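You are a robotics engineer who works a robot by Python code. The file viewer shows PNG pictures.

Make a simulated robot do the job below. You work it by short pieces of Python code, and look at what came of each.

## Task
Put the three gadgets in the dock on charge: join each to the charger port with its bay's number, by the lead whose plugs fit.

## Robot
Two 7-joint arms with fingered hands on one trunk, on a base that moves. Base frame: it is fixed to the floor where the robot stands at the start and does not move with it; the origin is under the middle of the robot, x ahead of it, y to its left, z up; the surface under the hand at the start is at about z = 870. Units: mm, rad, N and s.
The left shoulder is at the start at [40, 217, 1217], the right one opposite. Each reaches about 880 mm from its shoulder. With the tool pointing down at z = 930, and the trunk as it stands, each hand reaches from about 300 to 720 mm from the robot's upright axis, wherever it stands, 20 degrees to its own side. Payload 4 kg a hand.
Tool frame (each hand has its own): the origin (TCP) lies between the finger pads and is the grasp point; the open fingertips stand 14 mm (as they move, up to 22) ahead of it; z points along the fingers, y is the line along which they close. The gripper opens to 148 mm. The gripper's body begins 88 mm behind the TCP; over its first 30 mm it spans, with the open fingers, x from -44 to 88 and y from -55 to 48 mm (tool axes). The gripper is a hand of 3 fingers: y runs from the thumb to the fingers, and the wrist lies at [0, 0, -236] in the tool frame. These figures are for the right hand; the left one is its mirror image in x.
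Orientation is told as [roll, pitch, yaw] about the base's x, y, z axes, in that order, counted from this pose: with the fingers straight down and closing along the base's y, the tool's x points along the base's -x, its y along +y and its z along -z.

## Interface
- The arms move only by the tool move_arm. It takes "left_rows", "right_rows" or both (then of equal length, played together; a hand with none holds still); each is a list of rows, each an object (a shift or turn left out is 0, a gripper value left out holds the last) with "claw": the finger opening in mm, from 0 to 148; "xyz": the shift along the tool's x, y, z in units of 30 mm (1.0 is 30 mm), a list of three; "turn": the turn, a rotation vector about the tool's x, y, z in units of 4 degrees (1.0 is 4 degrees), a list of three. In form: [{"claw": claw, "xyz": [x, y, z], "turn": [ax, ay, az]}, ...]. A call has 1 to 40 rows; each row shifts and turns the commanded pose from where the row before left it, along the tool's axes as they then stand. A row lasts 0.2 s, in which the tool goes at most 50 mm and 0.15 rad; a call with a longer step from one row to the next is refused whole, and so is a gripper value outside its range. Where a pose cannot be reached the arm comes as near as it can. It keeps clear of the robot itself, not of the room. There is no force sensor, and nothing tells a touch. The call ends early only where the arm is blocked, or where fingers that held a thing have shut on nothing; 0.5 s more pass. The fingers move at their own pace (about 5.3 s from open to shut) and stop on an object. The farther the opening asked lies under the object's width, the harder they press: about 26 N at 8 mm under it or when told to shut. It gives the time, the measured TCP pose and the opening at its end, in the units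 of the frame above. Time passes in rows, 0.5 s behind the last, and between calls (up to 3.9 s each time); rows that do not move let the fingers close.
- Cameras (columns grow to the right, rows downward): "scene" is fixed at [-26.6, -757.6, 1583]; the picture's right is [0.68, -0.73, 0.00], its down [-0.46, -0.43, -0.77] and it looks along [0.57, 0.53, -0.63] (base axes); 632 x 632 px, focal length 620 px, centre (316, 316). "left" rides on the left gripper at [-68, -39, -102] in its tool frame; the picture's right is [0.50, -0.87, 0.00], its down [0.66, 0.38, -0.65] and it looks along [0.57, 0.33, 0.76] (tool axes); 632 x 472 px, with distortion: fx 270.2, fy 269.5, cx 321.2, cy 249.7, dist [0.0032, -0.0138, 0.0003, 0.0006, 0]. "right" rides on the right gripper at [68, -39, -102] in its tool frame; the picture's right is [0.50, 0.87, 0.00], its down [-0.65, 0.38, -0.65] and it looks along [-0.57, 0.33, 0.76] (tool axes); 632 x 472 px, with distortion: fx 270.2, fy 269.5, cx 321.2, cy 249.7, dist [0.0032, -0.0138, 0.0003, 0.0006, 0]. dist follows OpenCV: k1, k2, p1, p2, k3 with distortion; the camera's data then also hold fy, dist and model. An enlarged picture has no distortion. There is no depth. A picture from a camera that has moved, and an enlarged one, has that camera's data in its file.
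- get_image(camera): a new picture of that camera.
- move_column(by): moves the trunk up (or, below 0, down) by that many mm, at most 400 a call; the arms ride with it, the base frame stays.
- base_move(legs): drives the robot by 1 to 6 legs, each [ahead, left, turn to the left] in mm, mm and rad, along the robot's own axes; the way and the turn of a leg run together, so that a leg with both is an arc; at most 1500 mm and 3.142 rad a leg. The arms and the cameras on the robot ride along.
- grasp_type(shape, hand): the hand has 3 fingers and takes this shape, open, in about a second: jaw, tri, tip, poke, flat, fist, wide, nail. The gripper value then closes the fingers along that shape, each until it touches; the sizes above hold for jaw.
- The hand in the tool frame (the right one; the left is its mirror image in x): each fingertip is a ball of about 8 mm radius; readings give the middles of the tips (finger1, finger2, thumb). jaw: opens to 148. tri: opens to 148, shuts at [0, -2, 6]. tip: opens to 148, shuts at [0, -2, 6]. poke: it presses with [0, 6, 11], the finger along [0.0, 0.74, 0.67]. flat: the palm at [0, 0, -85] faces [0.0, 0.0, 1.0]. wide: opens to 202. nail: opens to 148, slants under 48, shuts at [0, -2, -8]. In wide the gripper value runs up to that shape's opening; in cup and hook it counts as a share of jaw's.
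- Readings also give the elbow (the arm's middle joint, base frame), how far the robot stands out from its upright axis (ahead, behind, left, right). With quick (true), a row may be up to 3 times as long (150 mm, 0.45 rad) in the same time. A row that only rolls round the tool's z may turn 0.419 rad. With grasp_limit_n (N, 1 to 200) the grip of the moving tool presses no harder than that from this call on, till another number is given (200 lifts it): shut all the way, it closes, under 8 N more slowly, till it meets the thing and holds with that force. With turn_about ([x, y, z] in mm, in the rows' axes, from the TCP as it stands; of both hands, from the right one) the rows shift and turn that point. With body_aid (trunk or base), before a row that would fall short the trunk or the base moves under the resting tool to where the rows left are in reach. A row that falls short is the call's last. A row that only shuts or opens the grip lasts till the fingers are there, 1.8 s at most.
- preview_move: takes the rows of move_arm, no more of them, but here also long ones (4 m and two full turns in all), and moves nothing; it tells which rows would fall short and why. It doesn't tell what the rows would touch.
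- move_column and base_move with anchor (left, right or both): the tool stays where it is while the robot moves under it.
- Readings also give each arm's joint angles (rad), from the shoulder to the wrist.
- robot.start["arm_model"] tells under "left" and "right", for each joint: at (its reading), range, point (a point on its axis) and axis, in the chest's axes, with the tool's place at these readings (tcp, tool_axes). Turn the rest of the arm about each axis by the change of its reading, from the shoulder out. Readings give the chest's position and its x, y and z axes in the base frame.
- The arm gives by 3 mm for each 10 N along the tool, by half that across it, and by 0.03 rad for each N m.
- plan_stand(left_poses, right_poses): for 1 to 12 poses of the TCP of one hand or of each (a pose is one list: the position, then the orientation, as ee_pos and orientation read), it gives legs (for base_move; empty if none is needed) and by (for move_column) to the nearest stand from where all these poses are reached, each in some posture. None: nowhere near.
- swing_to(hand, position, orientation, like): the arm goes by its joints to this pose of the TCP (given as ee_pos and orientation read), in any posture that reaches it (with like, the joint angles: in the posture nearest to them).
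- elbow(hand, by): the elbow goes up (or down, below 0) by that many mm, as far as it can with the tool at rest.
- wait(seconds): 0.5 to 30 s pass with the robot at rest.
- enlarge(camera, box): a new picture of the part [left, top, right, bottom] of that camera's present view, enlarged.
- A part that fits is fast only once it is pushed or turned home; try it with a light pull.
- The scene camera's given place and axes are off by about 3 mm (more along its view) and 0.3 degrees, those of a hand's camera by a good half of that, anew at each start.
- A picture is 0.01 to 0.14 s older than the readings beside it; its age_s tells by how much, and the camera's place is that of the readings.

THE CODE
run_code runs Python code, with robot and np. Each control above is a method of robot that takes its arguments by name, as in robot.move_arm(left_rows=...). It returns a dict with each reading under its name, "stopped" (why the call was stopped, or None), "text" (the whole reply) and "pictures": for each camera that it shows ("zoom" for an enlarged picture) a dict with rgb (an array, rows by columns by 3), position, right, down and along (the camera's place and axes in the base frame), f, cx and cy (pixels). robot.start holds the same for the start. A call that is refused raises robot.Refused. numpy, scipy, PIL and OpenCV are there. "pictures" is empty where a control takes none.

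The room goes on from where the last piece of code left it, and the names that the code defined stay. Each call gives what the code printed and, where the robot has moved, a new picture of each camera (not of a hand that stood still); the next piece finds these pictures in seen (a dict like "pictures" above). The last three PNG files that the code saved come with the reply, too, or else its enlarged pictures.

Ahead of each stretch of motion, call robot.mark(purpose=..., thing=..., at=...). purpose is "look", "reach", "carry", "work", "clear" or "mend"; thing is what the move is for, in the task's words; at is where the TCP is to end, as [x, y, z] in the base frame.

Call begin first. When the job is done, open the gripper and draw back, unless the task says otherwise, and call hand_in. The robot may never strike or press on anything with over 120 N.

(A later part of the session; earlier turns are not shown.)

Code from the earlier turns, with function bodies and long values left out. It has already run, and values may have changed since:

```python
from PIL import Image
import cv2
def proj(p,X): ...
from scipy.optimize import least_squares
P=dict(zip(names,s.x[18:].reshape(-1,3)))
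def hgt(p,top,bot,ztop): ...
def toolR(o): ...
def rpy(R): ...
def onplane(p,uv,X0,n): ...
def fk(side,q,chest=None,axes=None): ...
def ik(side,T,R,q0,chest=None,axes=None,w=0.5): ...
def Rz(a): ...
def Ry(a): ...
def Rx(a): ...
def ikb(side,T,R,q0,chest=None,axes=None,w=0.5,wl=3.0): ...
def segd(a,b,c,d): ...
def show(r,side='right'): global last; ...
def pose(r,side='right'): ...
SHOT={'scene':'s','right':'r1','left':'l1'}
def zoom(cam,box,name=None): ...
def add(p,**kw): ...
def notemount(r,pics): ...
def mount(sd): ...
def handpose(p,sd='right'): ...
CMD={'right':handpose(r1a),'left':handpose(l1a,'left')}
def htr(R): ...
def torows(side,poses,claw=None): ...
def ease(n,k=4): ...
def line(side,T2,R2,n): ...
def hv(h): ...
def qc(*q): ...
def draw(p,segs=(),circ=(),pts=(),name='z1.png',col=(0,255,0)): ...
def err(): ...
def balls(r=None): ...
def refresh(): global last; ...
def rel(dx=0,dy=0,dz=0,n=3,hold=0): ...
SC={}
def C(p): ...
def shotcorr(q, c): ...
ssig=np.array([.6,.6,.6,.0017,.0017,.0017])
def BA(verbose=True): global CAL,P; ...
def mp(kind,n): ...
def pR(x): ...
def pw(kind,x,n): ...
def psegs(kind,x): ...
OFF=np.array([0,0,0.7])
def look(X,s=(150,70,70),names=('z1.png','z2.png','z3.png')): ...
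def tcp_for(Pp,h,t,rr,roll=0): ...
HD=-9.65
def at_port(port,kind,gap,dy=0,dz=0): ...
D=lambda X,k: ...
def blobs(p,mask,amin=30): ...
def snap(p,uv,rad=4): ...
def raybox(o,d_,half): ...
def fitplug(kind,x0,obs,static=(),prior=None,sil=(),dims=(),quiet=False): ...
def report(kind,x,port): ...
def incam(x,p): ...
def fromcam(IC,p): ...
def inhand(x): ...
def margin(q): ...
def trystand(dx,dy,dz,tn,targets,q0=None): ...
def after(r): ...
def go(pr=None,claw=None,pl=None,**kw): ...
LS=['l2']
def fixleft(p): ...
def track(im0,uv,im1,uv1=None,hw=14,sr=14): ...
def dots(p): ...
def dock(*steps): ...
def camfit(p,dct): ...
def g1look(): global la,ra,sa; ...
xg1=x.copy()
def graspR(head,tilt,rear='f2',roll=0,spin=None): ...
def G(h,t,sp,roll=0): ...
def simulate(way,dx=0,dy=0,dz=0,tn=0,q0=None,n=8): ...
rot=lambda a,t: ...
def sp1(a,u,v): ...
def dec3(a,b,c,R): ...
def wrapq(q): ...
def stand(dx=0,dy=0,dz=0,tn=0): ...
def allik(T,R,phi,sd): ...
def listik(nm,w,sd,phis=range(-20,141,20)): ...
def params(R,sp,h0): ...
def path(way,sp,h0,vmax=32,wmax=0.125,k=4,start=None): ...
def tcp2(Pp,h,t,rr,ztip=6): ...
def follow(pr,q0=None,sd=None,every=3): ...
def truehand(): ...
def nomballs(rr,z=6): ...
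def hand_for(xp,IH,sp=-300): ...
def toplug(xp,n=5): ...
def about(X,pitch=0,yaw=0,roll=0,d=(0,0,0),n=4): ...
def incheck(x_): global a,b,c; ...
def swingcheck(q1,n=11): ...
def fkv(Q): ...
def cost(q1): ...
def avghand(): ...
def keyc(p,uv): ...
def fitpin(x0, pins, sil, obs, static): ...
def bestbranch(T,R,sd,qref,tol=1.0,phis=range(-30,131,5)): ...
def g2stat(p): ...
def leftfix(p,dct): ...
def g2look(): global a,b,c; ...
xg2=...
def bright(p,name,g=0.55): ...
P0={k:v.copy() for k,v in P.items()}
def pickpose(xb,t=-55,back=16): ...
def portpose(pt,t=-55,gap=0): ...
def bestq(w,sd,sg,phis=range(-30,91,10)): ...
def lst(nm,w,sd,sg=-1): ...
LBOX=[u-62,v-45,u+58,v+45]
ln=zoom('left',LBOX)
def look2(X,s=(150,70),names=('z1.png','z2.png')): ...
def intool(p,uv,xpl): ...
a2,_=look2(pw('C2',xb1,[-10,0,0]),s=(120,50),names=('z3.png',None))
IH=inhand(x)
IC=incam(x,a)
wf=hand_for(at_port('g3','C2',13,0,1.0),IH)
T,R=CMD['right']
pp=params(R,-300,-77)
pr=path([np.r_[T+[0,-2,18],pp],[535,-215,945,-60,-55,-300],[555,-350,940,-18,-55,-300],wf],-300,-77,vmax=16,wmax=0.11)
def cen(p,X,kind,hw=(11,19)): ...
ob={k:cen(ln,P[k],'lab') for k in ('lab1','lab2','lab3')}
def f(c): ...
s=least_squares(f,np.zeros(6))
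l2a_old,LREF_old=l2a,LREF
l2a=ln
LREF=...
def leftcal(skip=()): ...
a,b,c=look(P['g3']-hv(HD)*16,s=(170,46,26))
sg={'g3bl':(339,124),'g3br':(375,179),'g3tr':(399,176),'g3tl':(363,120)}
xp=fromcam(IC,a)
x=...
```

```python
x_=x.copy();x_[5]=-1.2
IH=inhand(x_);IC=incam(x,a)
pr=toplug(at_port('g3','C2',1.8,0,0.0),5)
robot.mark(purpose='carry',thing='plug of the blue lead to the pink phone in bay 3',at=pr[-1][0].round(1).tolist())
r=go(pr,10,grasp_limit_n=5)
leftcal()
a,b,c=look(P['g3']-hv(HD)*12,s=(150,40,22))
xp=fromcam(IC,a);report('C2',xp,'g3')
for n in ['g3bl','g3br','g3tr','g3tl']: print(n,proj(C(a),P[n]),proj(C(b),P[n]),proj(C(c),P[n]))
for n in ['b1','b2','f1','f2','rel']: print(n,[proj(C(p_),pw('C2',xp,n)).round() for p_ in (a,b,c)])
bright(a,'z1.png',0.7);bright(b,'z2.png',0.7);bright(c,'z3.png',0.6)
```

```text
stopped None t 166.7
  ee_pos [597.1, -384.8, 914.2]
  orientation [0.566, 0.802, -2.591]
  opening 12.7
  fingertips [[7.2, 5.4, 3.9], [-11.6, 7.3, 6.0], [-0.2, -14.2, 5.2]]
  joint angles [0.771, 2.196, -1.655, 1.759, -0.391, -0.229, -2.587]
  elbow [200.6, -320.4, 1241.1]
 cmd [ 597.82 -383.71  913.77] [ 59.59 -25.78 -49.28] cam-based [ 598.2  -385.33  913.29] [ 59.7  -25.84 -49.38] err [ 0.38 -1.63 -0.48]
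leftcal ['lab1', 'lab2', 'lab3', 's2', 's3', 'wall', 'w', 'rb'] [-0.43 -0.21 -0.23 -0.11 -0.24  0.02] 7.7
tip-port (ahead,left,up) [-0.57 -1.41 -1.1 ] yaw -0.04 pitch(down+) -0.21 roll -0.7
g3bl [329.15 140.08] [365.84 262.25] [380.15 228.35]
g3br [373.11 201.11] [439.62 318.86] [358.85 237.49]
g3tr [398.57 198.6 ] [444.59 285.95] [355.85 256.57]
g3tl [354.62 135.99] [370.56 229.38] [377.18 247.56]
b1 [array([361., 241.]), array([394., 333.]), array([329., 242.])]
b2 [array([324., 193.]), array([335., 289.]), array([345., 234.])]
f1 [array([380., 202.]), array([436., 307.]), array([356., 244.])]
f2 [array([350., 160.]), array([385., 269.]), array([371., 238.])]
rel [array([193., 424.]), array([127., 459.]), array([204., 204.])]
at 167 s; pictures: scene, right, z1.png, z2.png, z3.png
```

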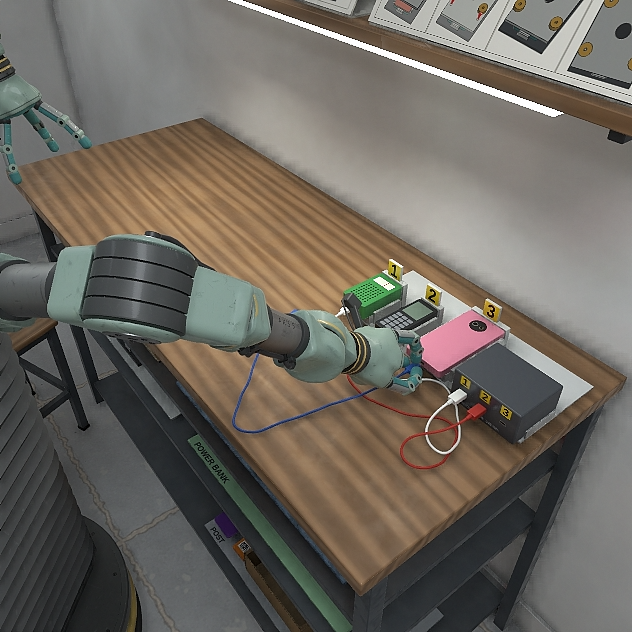

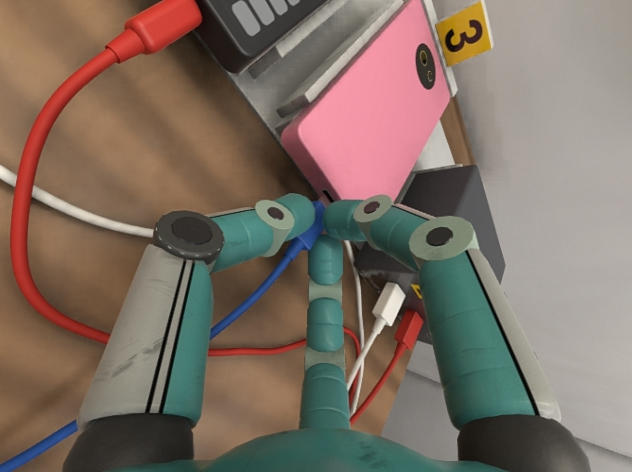

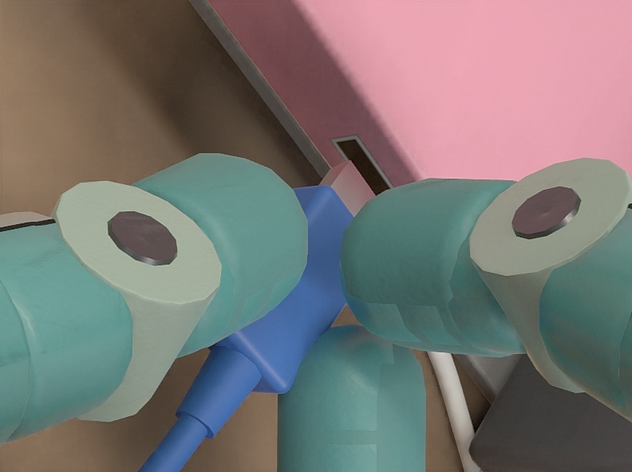

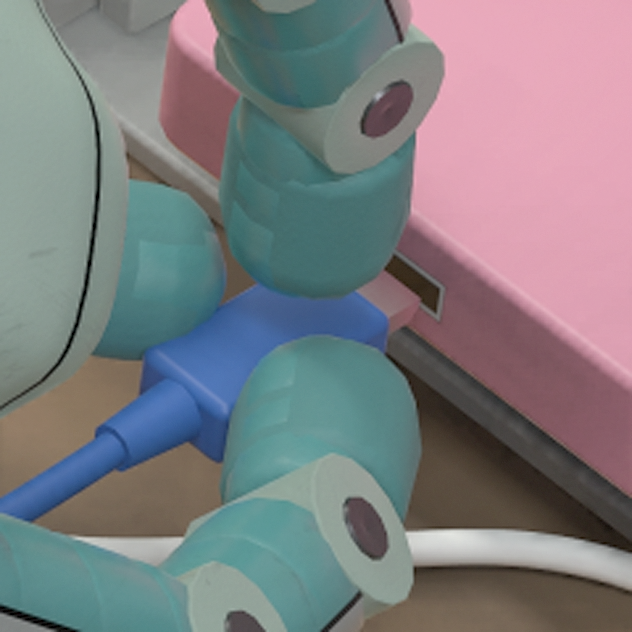

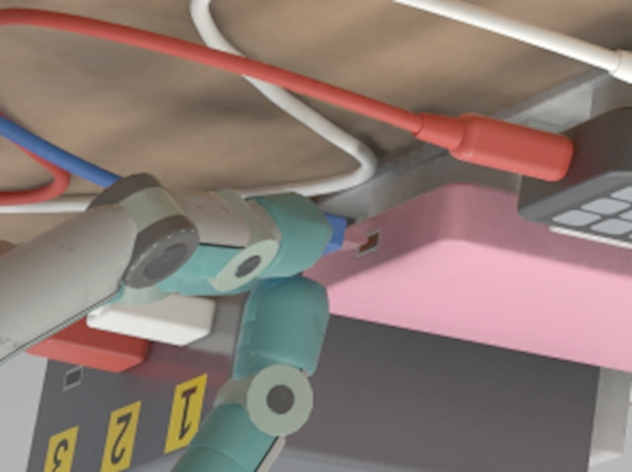

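```python
sg={'g3bl':(331,139),'g3tl':(357,135)}
camfit(a,sg);xp=fromcam(IC,a);report('C2',xp,'g3')
x=fitplug('C2',xp,[(a,{'f2':(350,160),'rel':(195,423)}),(b,{'f1':(421,301),'rel':(112,452)})],static=[(a,sg)],
  sil=[(a,[(340,199),(348,209),(312,186),(266,392),(293,378),(338,315)]),(b,[(175,339),(235,297),(370,303),(388,335),(141,380),(207,456)]),(c,[(336,214),(346,226),(332,252)])],prior=np.array([2,2,2,2,2,3.]))
report('C2',x,'g3')
print(truehand()[0]-CMD['right'][0],last['chest axes'][2],IC[0],incam(x,a)[0])
```

```text
camfit 2 0.1 [-0.17  0.06 -0.23]
tip-port (ahead,left,up) [-0.75 -1.38 -1.33] yaw -0.04 pitch(down+) -0.2 roll -0.71
plug [ 613.97 -387.44  900.73   -9.43   -0.66    1.36] sd [0.07 0.08 0.1  0.31 0.37 1.19] cost 31.1 {}
 res [ 1.  -0.3 -0.8  0.7  0.4 -2.1  0.5 -0.2 -1.4 -1.3  0.4 -1.8 -0.9  2.3 -3.   1.2 -1.5 -1.   0.5 -1.4 -2.6  2.2  1.7] shot [-1.5  1.3  1.7  0.1  0.1  0.4]
tip-port (ahead,left,up) [-1.84 -0.48  0.51] yaw 0.22 pitch(down+) -0.66 roll 1.36
[-0.51 -0.86  0.56] [0.0038, -0.0006, 1.0] [  0.33 -21.7  142.57] [  0.4  -21.65 141.94]
at 167 s; pictures: none, as the robot has not moved
```

```python
az,bz,cz=look(P['g3']-hv(HD)*3,s=(60,16,10))
for p_,n in ((az,'z1.png'),(bz,'z2.png'),(cz,'z3.png')): draw(dict(p_,rgb=(255*(p_['rgb']/255.)**0.7).astype(np.uint8)),pts=[P['g3'+k] for k in ('bl','br','tr','tl')]+[pw('C2',x,k) for k in ('f1','f2')],name=n)
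for p_ in (az,bz,cz): print([proj(C(p_),X).round() for X in [P['g3'+k] for k in ('bl','br','tr','tl')]+[pw('C2',x,k) for k in ('f1','f2')]])
```

```text
[array([256., 126.]), array([365., 277.]), array([427., 270.]), array([319., 116.]), array([380., 280.]), array([309., 177.])]
[array([302., 294.]), array([377., 351.]), array([382., 318.]), array([307., 260.]), array([359., 328.]), array([308., 288.])]
[array([339., 217.]), array([318., 227.]), array([315., 246.]), array([336., 237.]), array([311., 238.]), array([325., 232.])]
at 167 s; pictures: z1.png, z2.png, z3.png
```

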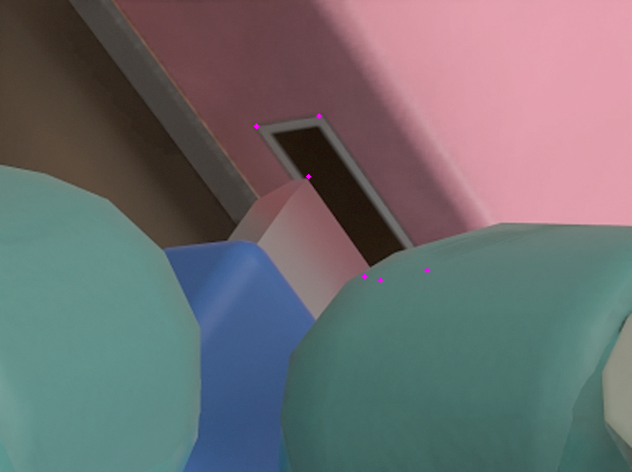

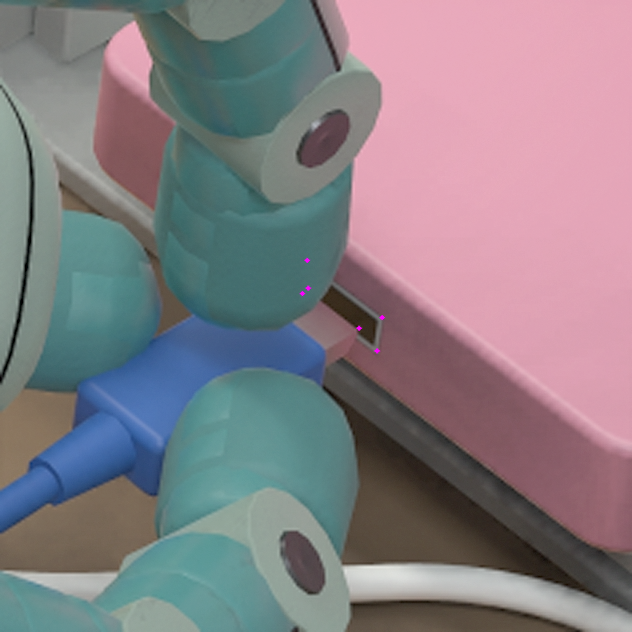

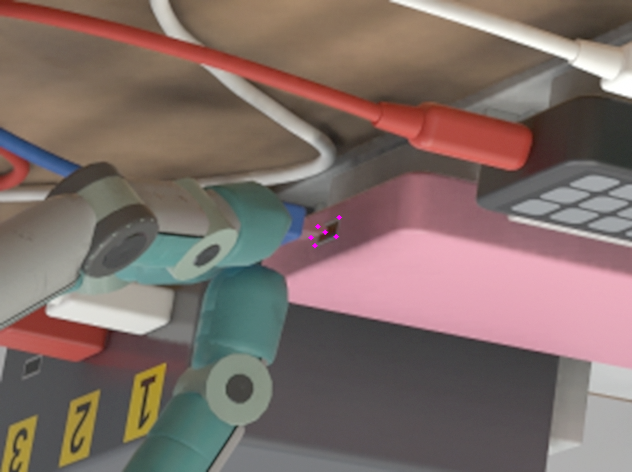

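```python
def mag(p,X,name,hw=60,k=6,pts=(),g=0.7):
    u,v=proj(C(p),X);u0,v0=int(u)-hw,int(v)-hw
    im=cv2.resize(p['rgb'][v0:v0+2*hw,u0:u0+2*hw],None,fx=k,fy=k,interpolation=cv2.INTER_CUBIC)
    im=np.ascontiguousarray((255*(im/255.)**g).astype(np.uint8))
    for Y in pts:
        w=(proj(C(p),Y)-[u0,v0])*k;cv2.circle(im,(int(w[0]),int(w[1])),2,(0,255,0),-1)
    Image.fromarray(im).save(name);print(name,[((proj(C(p),Y)-[u0,v0])*k).round() for Y in pts])
    return lambda uv:np.array(uv)/k+[u0,v0]
pts=[P['g3'+k] for k in ('bl','br','tr','tl')]+[pw('C2',x,k) for k in ('f1','f2')]
mb=mag(bz,P['g3'],'z1.png',70,5,pts);mc=mag(cz,P['g3']-hv(HD)*4,'z2.png',45,8,pts)
```

```text
z1.png [array([152., 293.]), array([526., 579.]), array([551., 413.]), array([176., 126.]), array([436., 466.]), array([182., 266.])]
z2.png [array([586., 276.]), array([416., 349.]), array([392., 501.]), array([562., 429.]), array([360., 437.]), array([474., 394.])]
at 167 s; pictures: z1.png, z2.png
```

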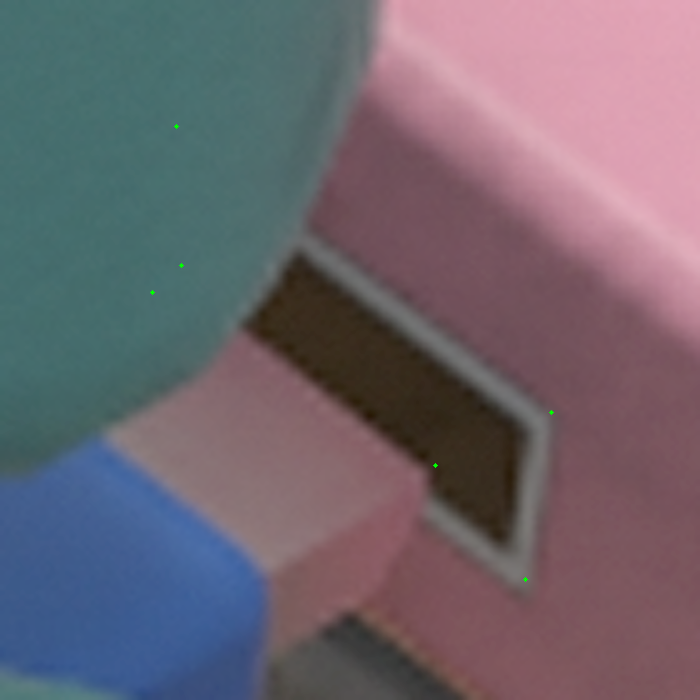

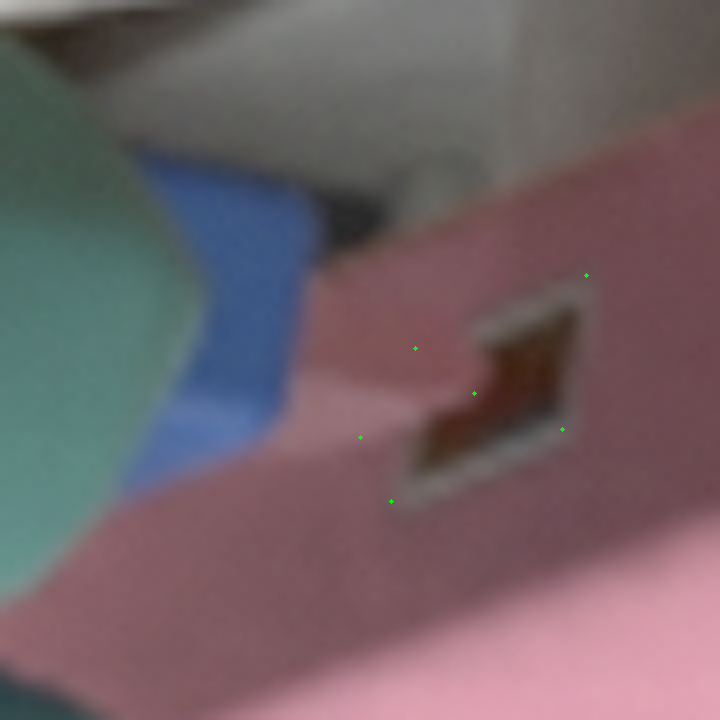

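```python
IC=incam(x,a)
pr=dock([0.8,0.3,-0.3],[1.9,0.4,-0.35],[3.0,0.4,-0.35],[3.8,0.4,-0.35],[4.2,0.4,-0.35])
robot.mark(purpose='work',thing='plug of the blue lead into the pink phone',at=(CMD['right'][0]+hv(HD)*11).round(1).tolist())
r=go(pr,10,grasp_limit_n=5)
leftcal()
a,b,c=look(P['g3']-hv(HD)*12,s=(150,40,22))
xp=fromcam(IC,a);report('C2',xp,'g3');print(last['chest axes'][2])
bright(a,'z1.png',0.7);bright(b,'z2.png',0.7);mc=mag(c,P['g3']-hv(HD)*8,'z3.png',70,5,pts[:4])
```

```text
stopped None t 167.7
  ee_pos [600.5, -384.0, 912.3]
  orientation [0.563, 0.803, -2.589]
  opening 12.6
  fingertips [[7.2, 5.4, 3.9], [-13.0, 9.4, 6.2], [0.1, -13.6, 5.1]]
  joint angles [0.763, 2.189, -1.646, 1.751, -0.389, -0.227, -2.583]
  elbow [204.0, -319.2, 1241.1]
 cmd [ 602.02 -384.02  913.42] [ 59.59 -25.78 -49.28] cam-based [ 601.18 -382.82  912.71] [ 59.6  -25.92 -49.19] err [-0.84  1.19 -0.72]
leftcal ['lab1', 'lab2', 'lab3', 's2', 's3', 'wall', 'w', 'rb'] [-0.2   0.68  0.03 -0.14  0.12  0.07] 3.8
tip-port (ahead,left,up) [ 1.67  1.91 -1.17] yaw 0.16 pitch(down+) -0.54 roll 1.48
[0.0036, -0.0005, 1.0]
z3.png [array([570., 315.]), array([463., 360.]), array([448., 456.]), array([555., 411.])]
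at 168 s; pictures: scene, right, z1.png, z2.png, z3.png
```

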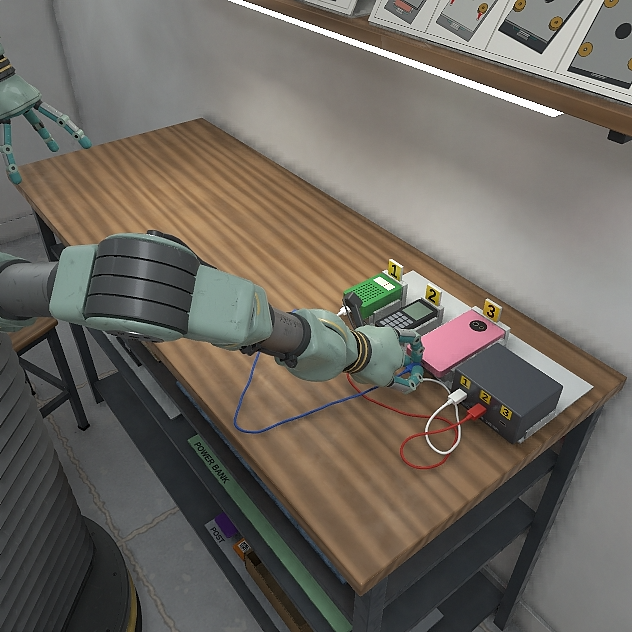

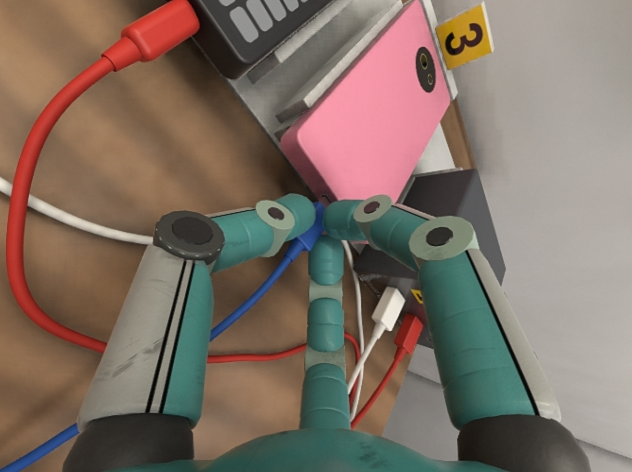

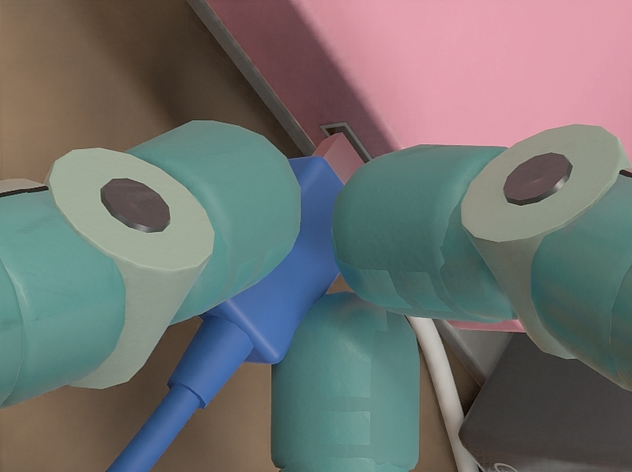

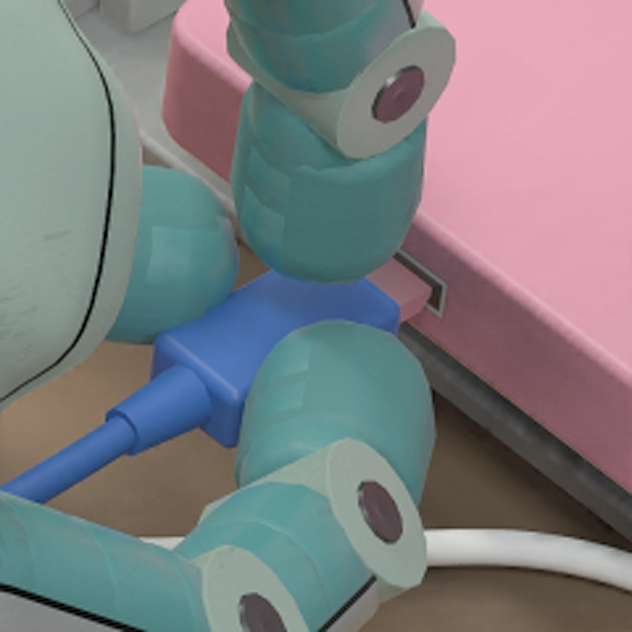

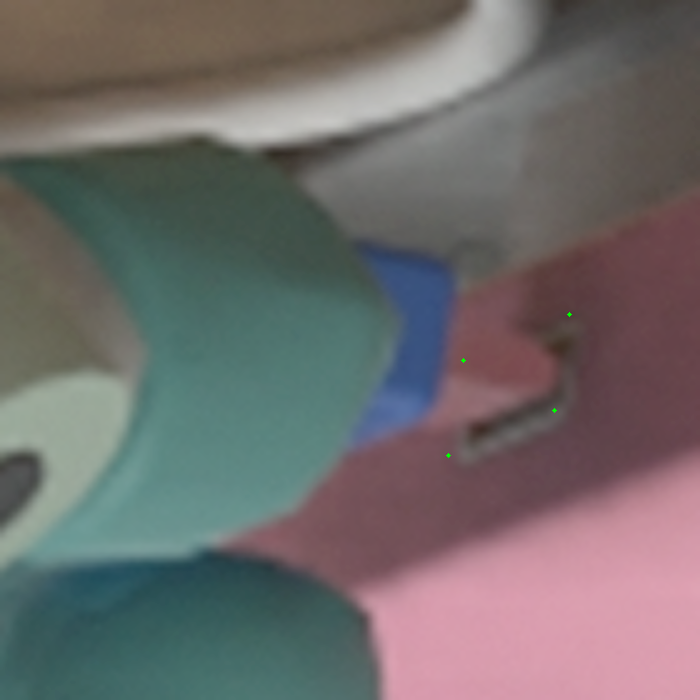

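```python
az,bz,cz=look(P['g3']-hv(HD)*3,s=(60,16,10))
mb=mag(bz,P['g3'],'z2.png',70,5,pts[:4]);mc=mag(cz,P['g3']-hv(HD)*4,'z3.png',45,8,pts[:4],g=0.55)
bright(az,'z1.png',0.6)
```

```text
z2.png [array([152., 293.]), array([526., 579.]), array([551., 413.]), array([176., 126.])]
z3.png [array([584., 280.]), array([414., 353.]), array([390., 506.]), array([560., 434.])]
at 168 s; pictures: z2.png, z3.png, z1.png
```

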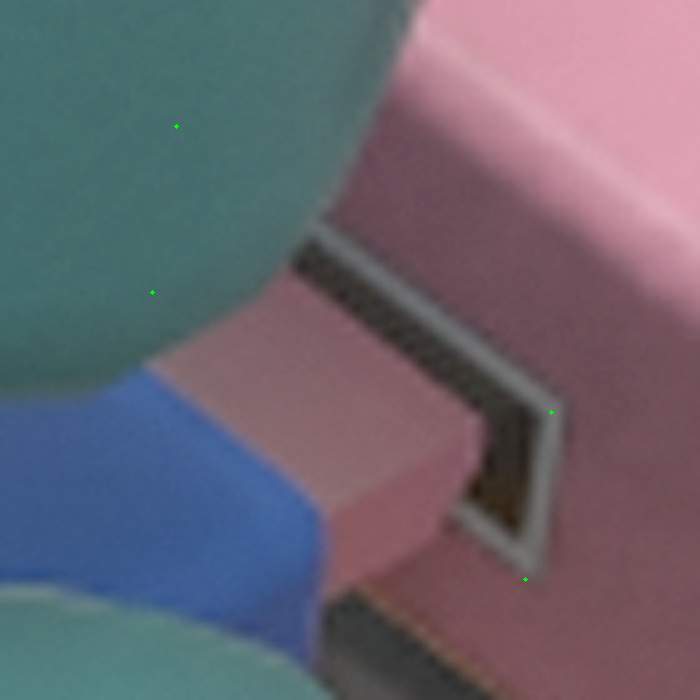

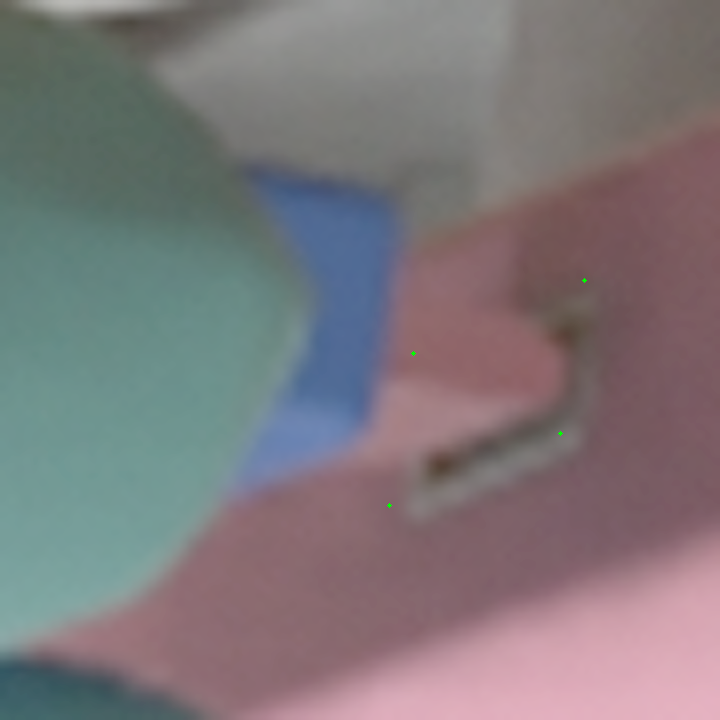

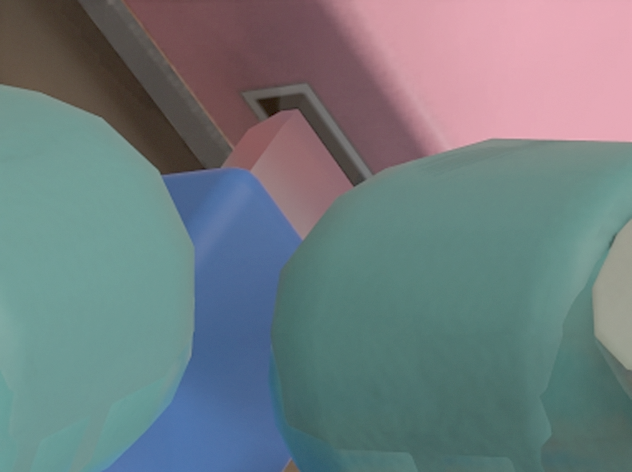

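```python
for k in ('g1','g3','c3','c2'):
    if k+'bl' in P: print(k,np.linalg.norm(P[k+'bl']-P[k+'br']),np.linalg.norm(P[k+'bl']-P[k+'tl']))
for k in list(P):
    if k.startswith('g3'): P[k]=P0[k]+Rz(HD)@[0.55,-0.1,0.0]
pr=dock([0.3,-0.1,-0.1],[0.7,-0.2,-0.2],[1.1,-0.3,-0.3],[1.4,-0.3,-0.3],[1.6,-0.3,-0.3])
r=go(pr,10,grasp_limit_n=7)
leftcal()
a,b,c=look(P0['g3']-hv(HD)*12,s=(150,40,22))
print(last['chest axes'][2]);pts=[P['g3'+k] for k in ('bl','br','tr','tl')]
bright(a,'z1.png',0.7);bright(b,'z2.png',0.7);mc=mag(c,P0['g3']-hv(HD)*8,'z3.png',70,5,pts[:4])
```

```text
g3 10.549999999999978 4.599999999999909
c3 10.549999999999978 4.7000000000000455
c2 14.09999999999996 6.7000000000000455
stopped None t 169.3
  ee_pos [602.7, -384.6, 912.8]
  orientation [0.563, 0.803, -2.589]
  opening 12.6
  fingertips [[3.4, 2.5, 1.7], [-10.1, 9.8, 5.1], [-0.6, -11.7, 4.4]]
  joint angles [0.761, 2.183, -1.644, 1.742, -0.389, -0.222, -2.583]
  elbow [203.2, -321.6, 1240.9]
 cmd [ 603.55 -384.58  913.12] [ 59.59 -25.78 -49.28] cam-based [ 603.15 -384.5   913.26] [ 59.66 -25.96 -49.27] err [-0.4   0.08  0.14]
leftcal ['lab1', 'lab2', 'lab3', 's2', 's3', 'wall', 'w', 'rb'] [ 0.14 -0.63 -0.2   0.05 -0.23 -0.03] 6.2
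[0.0034, -0.0004, 1.0]
z3.png [array([584., 318.]), array([477., 363.]), array([462., 459.]), array([569., 414.])]
at 169 s; pictures: scene, z1.png, z2.png, z3.png
```

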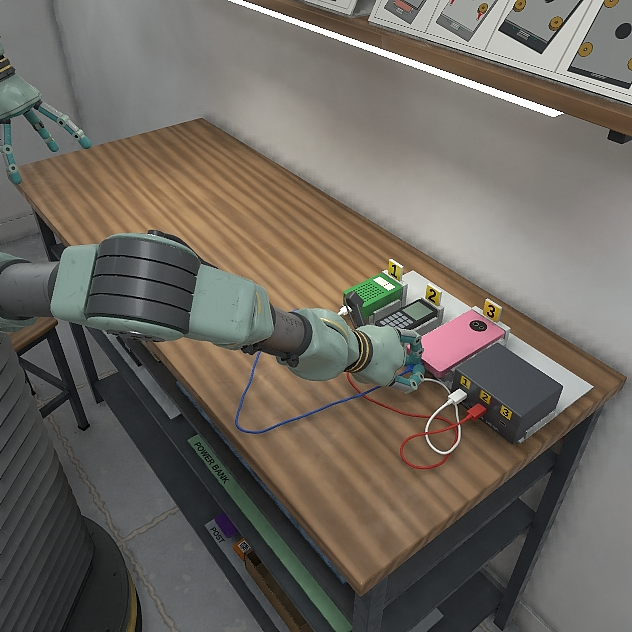

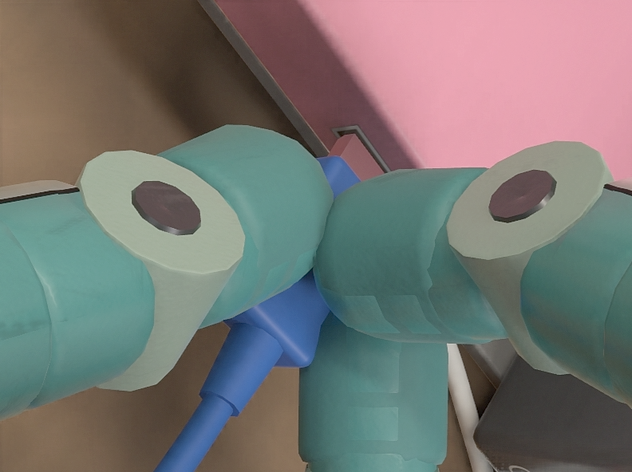

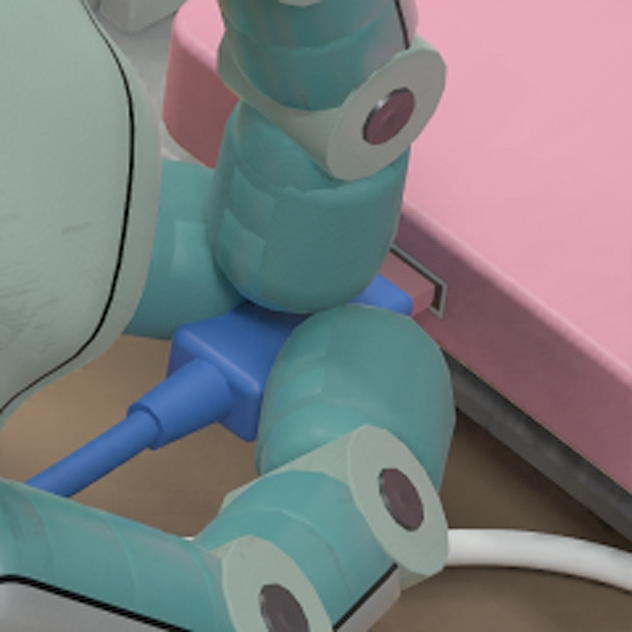

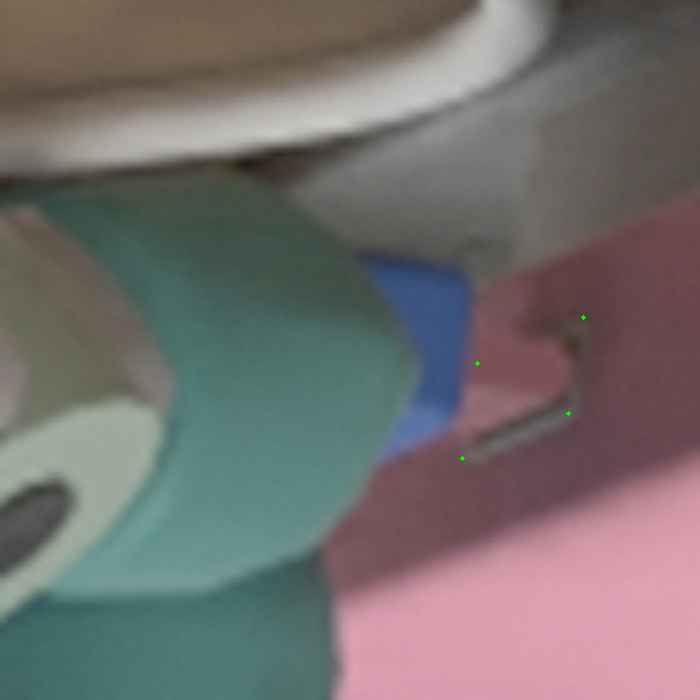

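```python
sg={'g3bl':(331,129),'g3tl':(357,125)}
camfit(a,sg);xp=fromcam(IC,a);report('C2',xp,'g3')
x=fitplug('C2',xp,[(a,{'rel':(220,403)}),(b,{'rel':(145,426)})],static=[(a,sg)],
  sil=[(a,[(349,168),(356,178),(326,156),(290,367),(318,340)]),(b,[(200,320),(230,307),(395,284),(412,305),(170,358),(235,434)]),(c,[(mc((420,262))),mc((471,335)),mc((420,443))])],prior=np.array([2,2,2,5,5,3.]))
report('C2',x,'g3')
for p_,n in ((a,'z1.png'),(b,'z2.png'),(c,'z3.png')): draw(dict(p_,rgb=(255*(p_['rgb']/255.)**0.6).astype(np.uint8)),psegs('C2',x),name=n)
print(truehand()[0]-CMD['right'][0],last['chest axes'][2])
```

```text
camfit 2 0.8 [-0.55 -0.7   0.01]
tip-port (ahead,left,up) [ 2.95 -0.08 -0.55] yaw 0.18 pitch(down+) -0.63 roll 1.49
plug [ 617.79 -387.66  900.21   -6.99    2.57    8.41] sd [0.08 0.17 0.13 0.5  0.51 1.22] cost 40.6 {}
 res [-1.1 -0.   1.4  1.3 -2.   0.5  0.1 -0.7 -0.8 -0.9 -4.3  0.7 -2.   2.7 -3.8 -2.2 -0.   1.2] shot [-1.8 -0.4  1.9 -0.   0.3  0.5]
tip-port (ahead,left,up) [ 1.41  0.33 -0.39] yaw 2.66 pitch(down+) 2.57 roll 8.41
[-1.48 -0.14  1.26] [0.0034, -0.0004, 1.0]
at 169 s; pictures: z1.png, z2.png, z3.png
```

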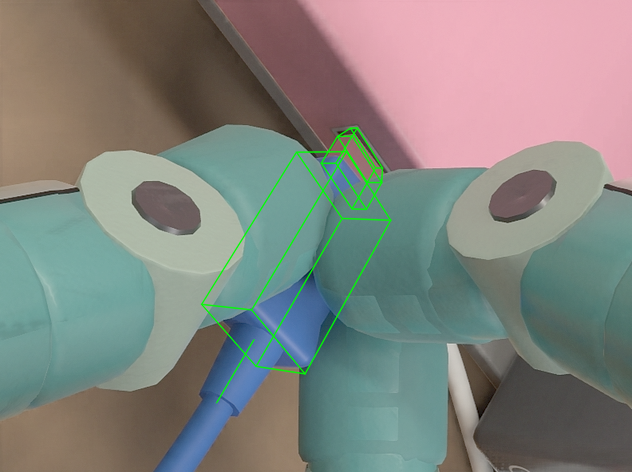

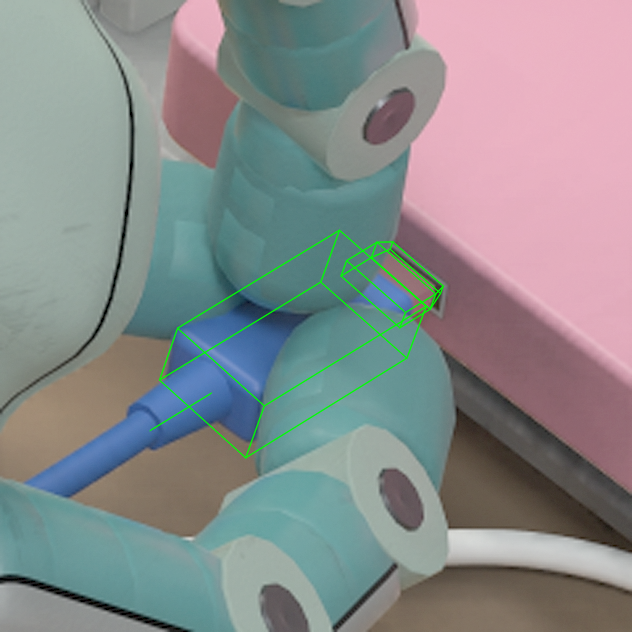

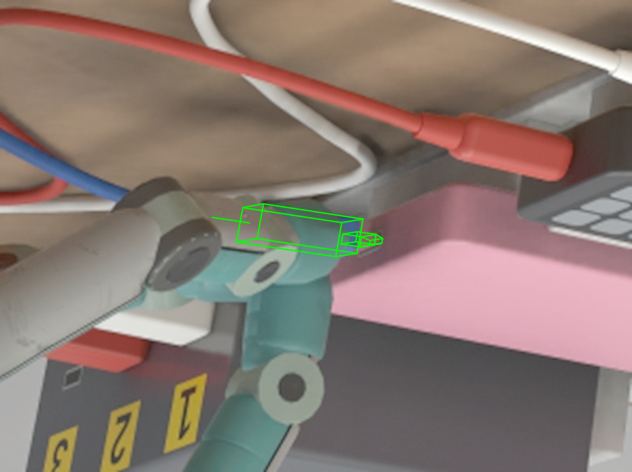

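```python
IC=incam(np.r_[x[:5],0],a)
pr=dock([0.3,0.3,-0.4],[0.8,0.6,-0.9],[1.6,0.8,-1.2],[2.7,0.8,-1.3],[3.8,0.8,-1.3],[4.7,0.8,-1.3],[5.2,0.8,-1.3])
r=go(pr,10,grasp_limit_n=10)
leftcal()
a,b,c=look(P0['g3']-hv(HD)*12,s=(150,40,22))
print(last['chest axes'][2])
bright(a,'z1.png',0.7);bright(b,'z2.png',0.7);mc=mag(c,P0['g3']-hv(HD)*8,'z3.png',70,5,pts[:4])
```

```text
stopped None t 171.3
  ee_pos [608.9, -383.8, 912.9]
  orientation [0.565, 0.804, -2.59]
  opening 8.0
  fingertips [[7.3, 3.8, 4.7], [-8.7, 5.8, 5.5], [0.1, -11.0, 5.3]]
  joint angles [0.754, 2.169, -1.635, 1.726, -0.389, -0.218, -2.58]
  elbow [209.9, -320.6, 1236.8]
 cmd [ 608.81 -384.66  911.82] [ 59.59 -25.78 -49.28] cam-based [ 607.46 -384.35  911.34] [ 59.6  -25.87 -49.34] err [-1.35  0.31 -0.48]
leftcal ['lab1', 'lab2', 'lab3', 's2', 's3', 'wall', 'w', 'rb'] [0.24 0.19 0.09 0.06 0.13 0.05] 7.9
[0.0038, -0.0006, 1.0]
z3.png [array([579., 320.]), array([473., 366.]), array([458., 461.]), array([564., 416.])]
at 171 s; pictures: scene, right, z1.png, z2.png, z3.png
```

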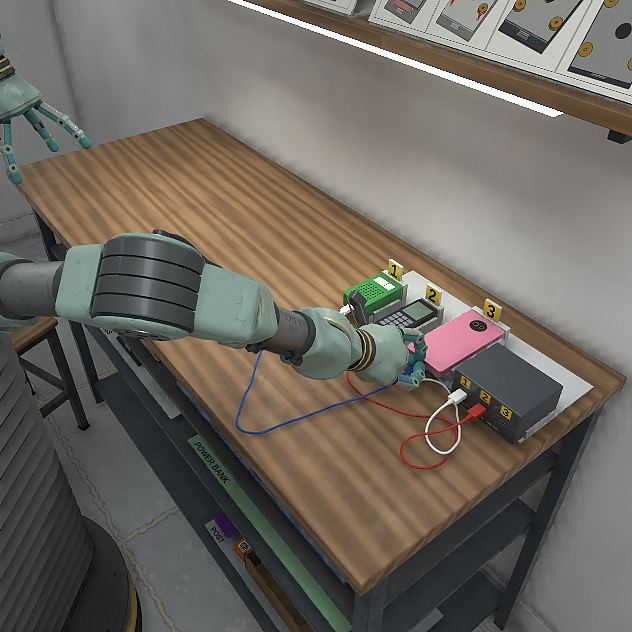

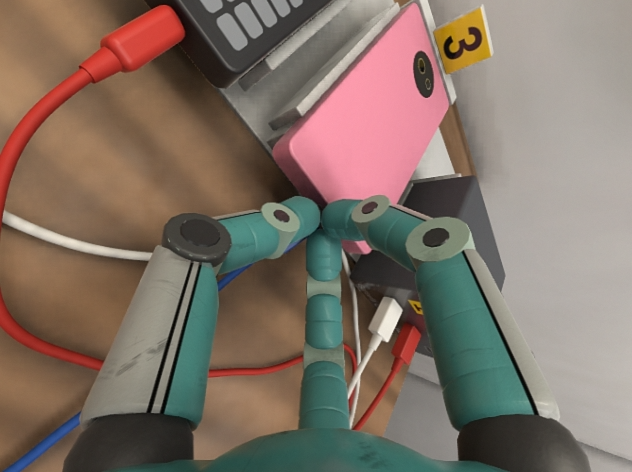

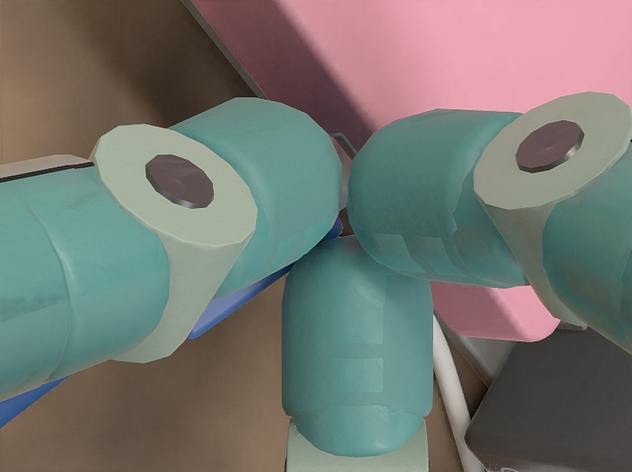

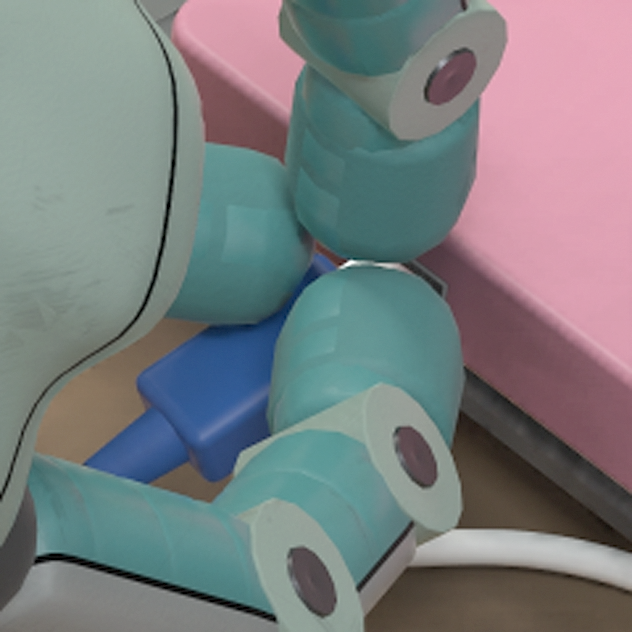

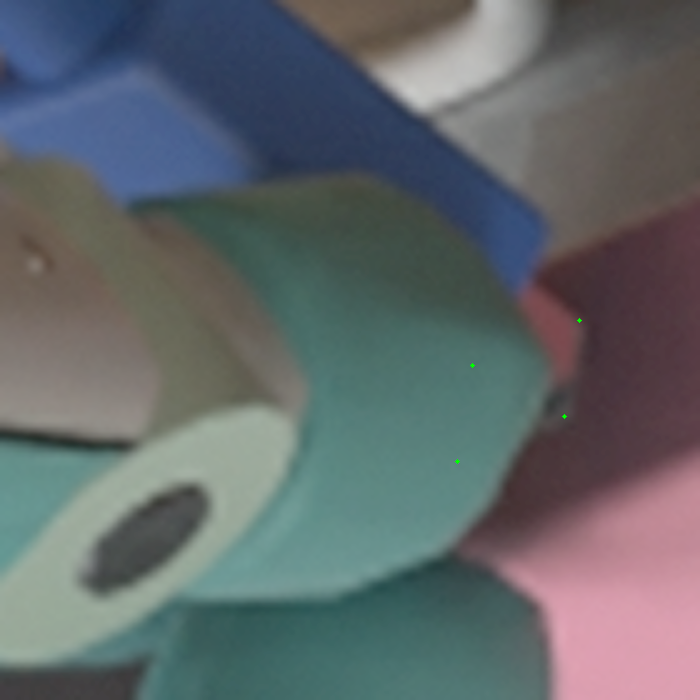

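```python
a,b,c=look(P0['g3']-hv(HD)*28-[0,0,8],s=(260,60,22))
bright(a,'z1.png',0.7);bright(b,'z2.png',0.7);mc=mag(c,P0['g3']-hv(HD)*22-[0,0,8],'z3.png',120,3,pts[:4])
```

```text
z3.png [array([651., 478.]), array([588., 505.]), array([579., 562.]), array([643., 535.])]
at 171 s; pictures: z1.png, z2.png, z3.png
```

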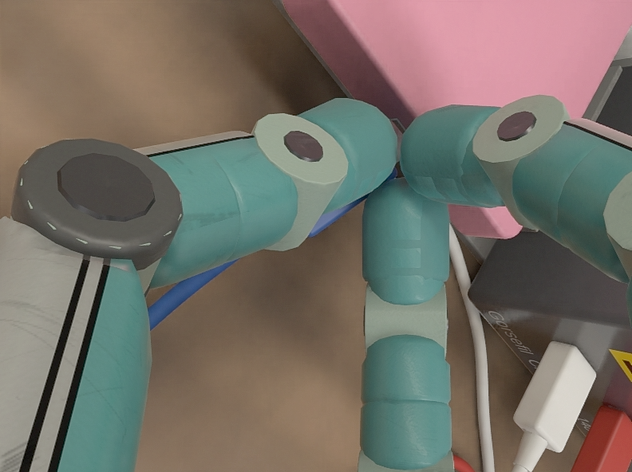

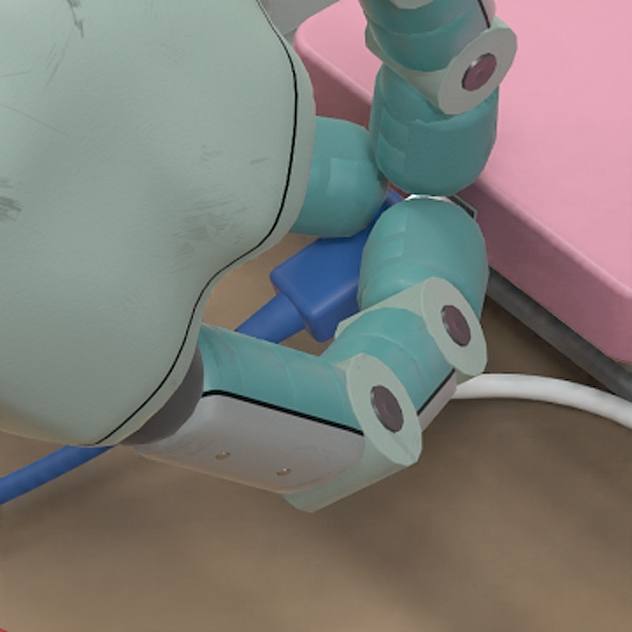

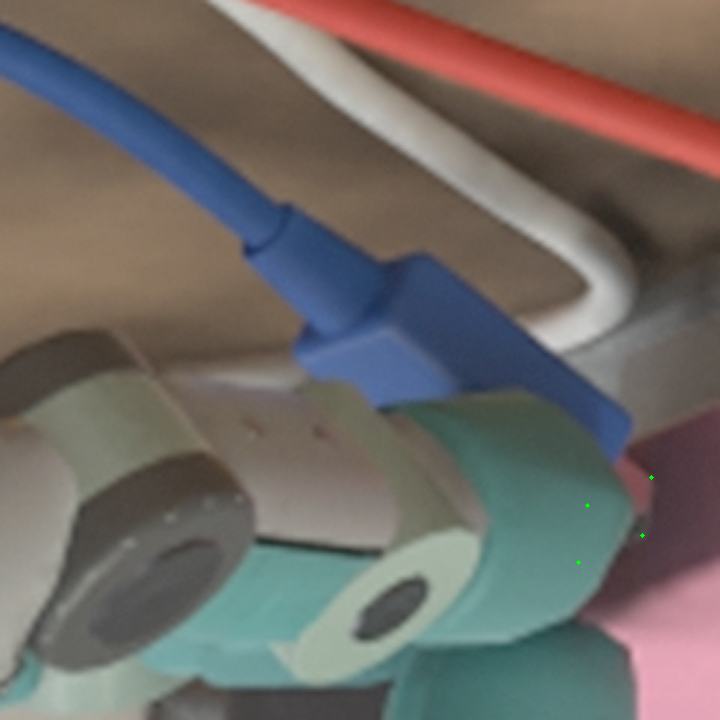

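```python
x0=np.r_[P['g3']-hv(HD)*3.5-[0,0,2],HD-3,-27,0]
x=fitplug('C2',x0,[(c,{'rel':mc((266,229))})],
  sil=[(b,[(290,257),(305,247),(271,280),(320,341),(392,191),(310,333)]),(c,[mc((470,285)),mc((580,372)),mc((633,432)),mc((410,254)),mc((296,352)),mc((345,387))])],prior=np.array([3,3,3,8,8,8.]))
report('C2',x,'g3')
T,R=avghand()
tips=[T+R@(np.array(t)+OFF) for t in last['right_fingertips']]
print([pR(x).T@(t-x[:3]) for t in tips],[D(t,'g3') for t in tips])
for p_,n in ((a,'z1.png'),(b,'z2.png'),(c,'z3.png')): draw(dict(p_,rgb=(255*(p_['rgb']/255.)**0.6).astype(np.uint8)),psegs('C2',x),[(t,8) for t in tips],name=n)
```

```text
plug [ 618.81 -386.1   897.32  -19.76  -20.15    6.  ] sd [0.11 0.18 0.16 0.69 0.54 1.04] cost 11.0 {}
 res [ 0.2 -0.1 -0.6 -0.5  2.  -1.2 -1.2 -0.5  0.7 -0.9  1.3 -0.3  2.1 -2. ] shot []
tip-port (ahead,left,up) [ 1.66  0.64 -0.72] yaw -10.11 pitch(down+) -20.15 roll 6.0
[array([ 4.78,  1.74, 17.66]), array([-4.22, -9.34, 10.1 ]), array([-7.32,  9.36,  9.49])] [array([-6.03,  1.89, 15.32]), array([-13.2 ,  -7.21,   4.08]), array([-13.25,  11.75,   4.28])]
at 171 s; pictures: z1.png, z2.png, z3.png
```

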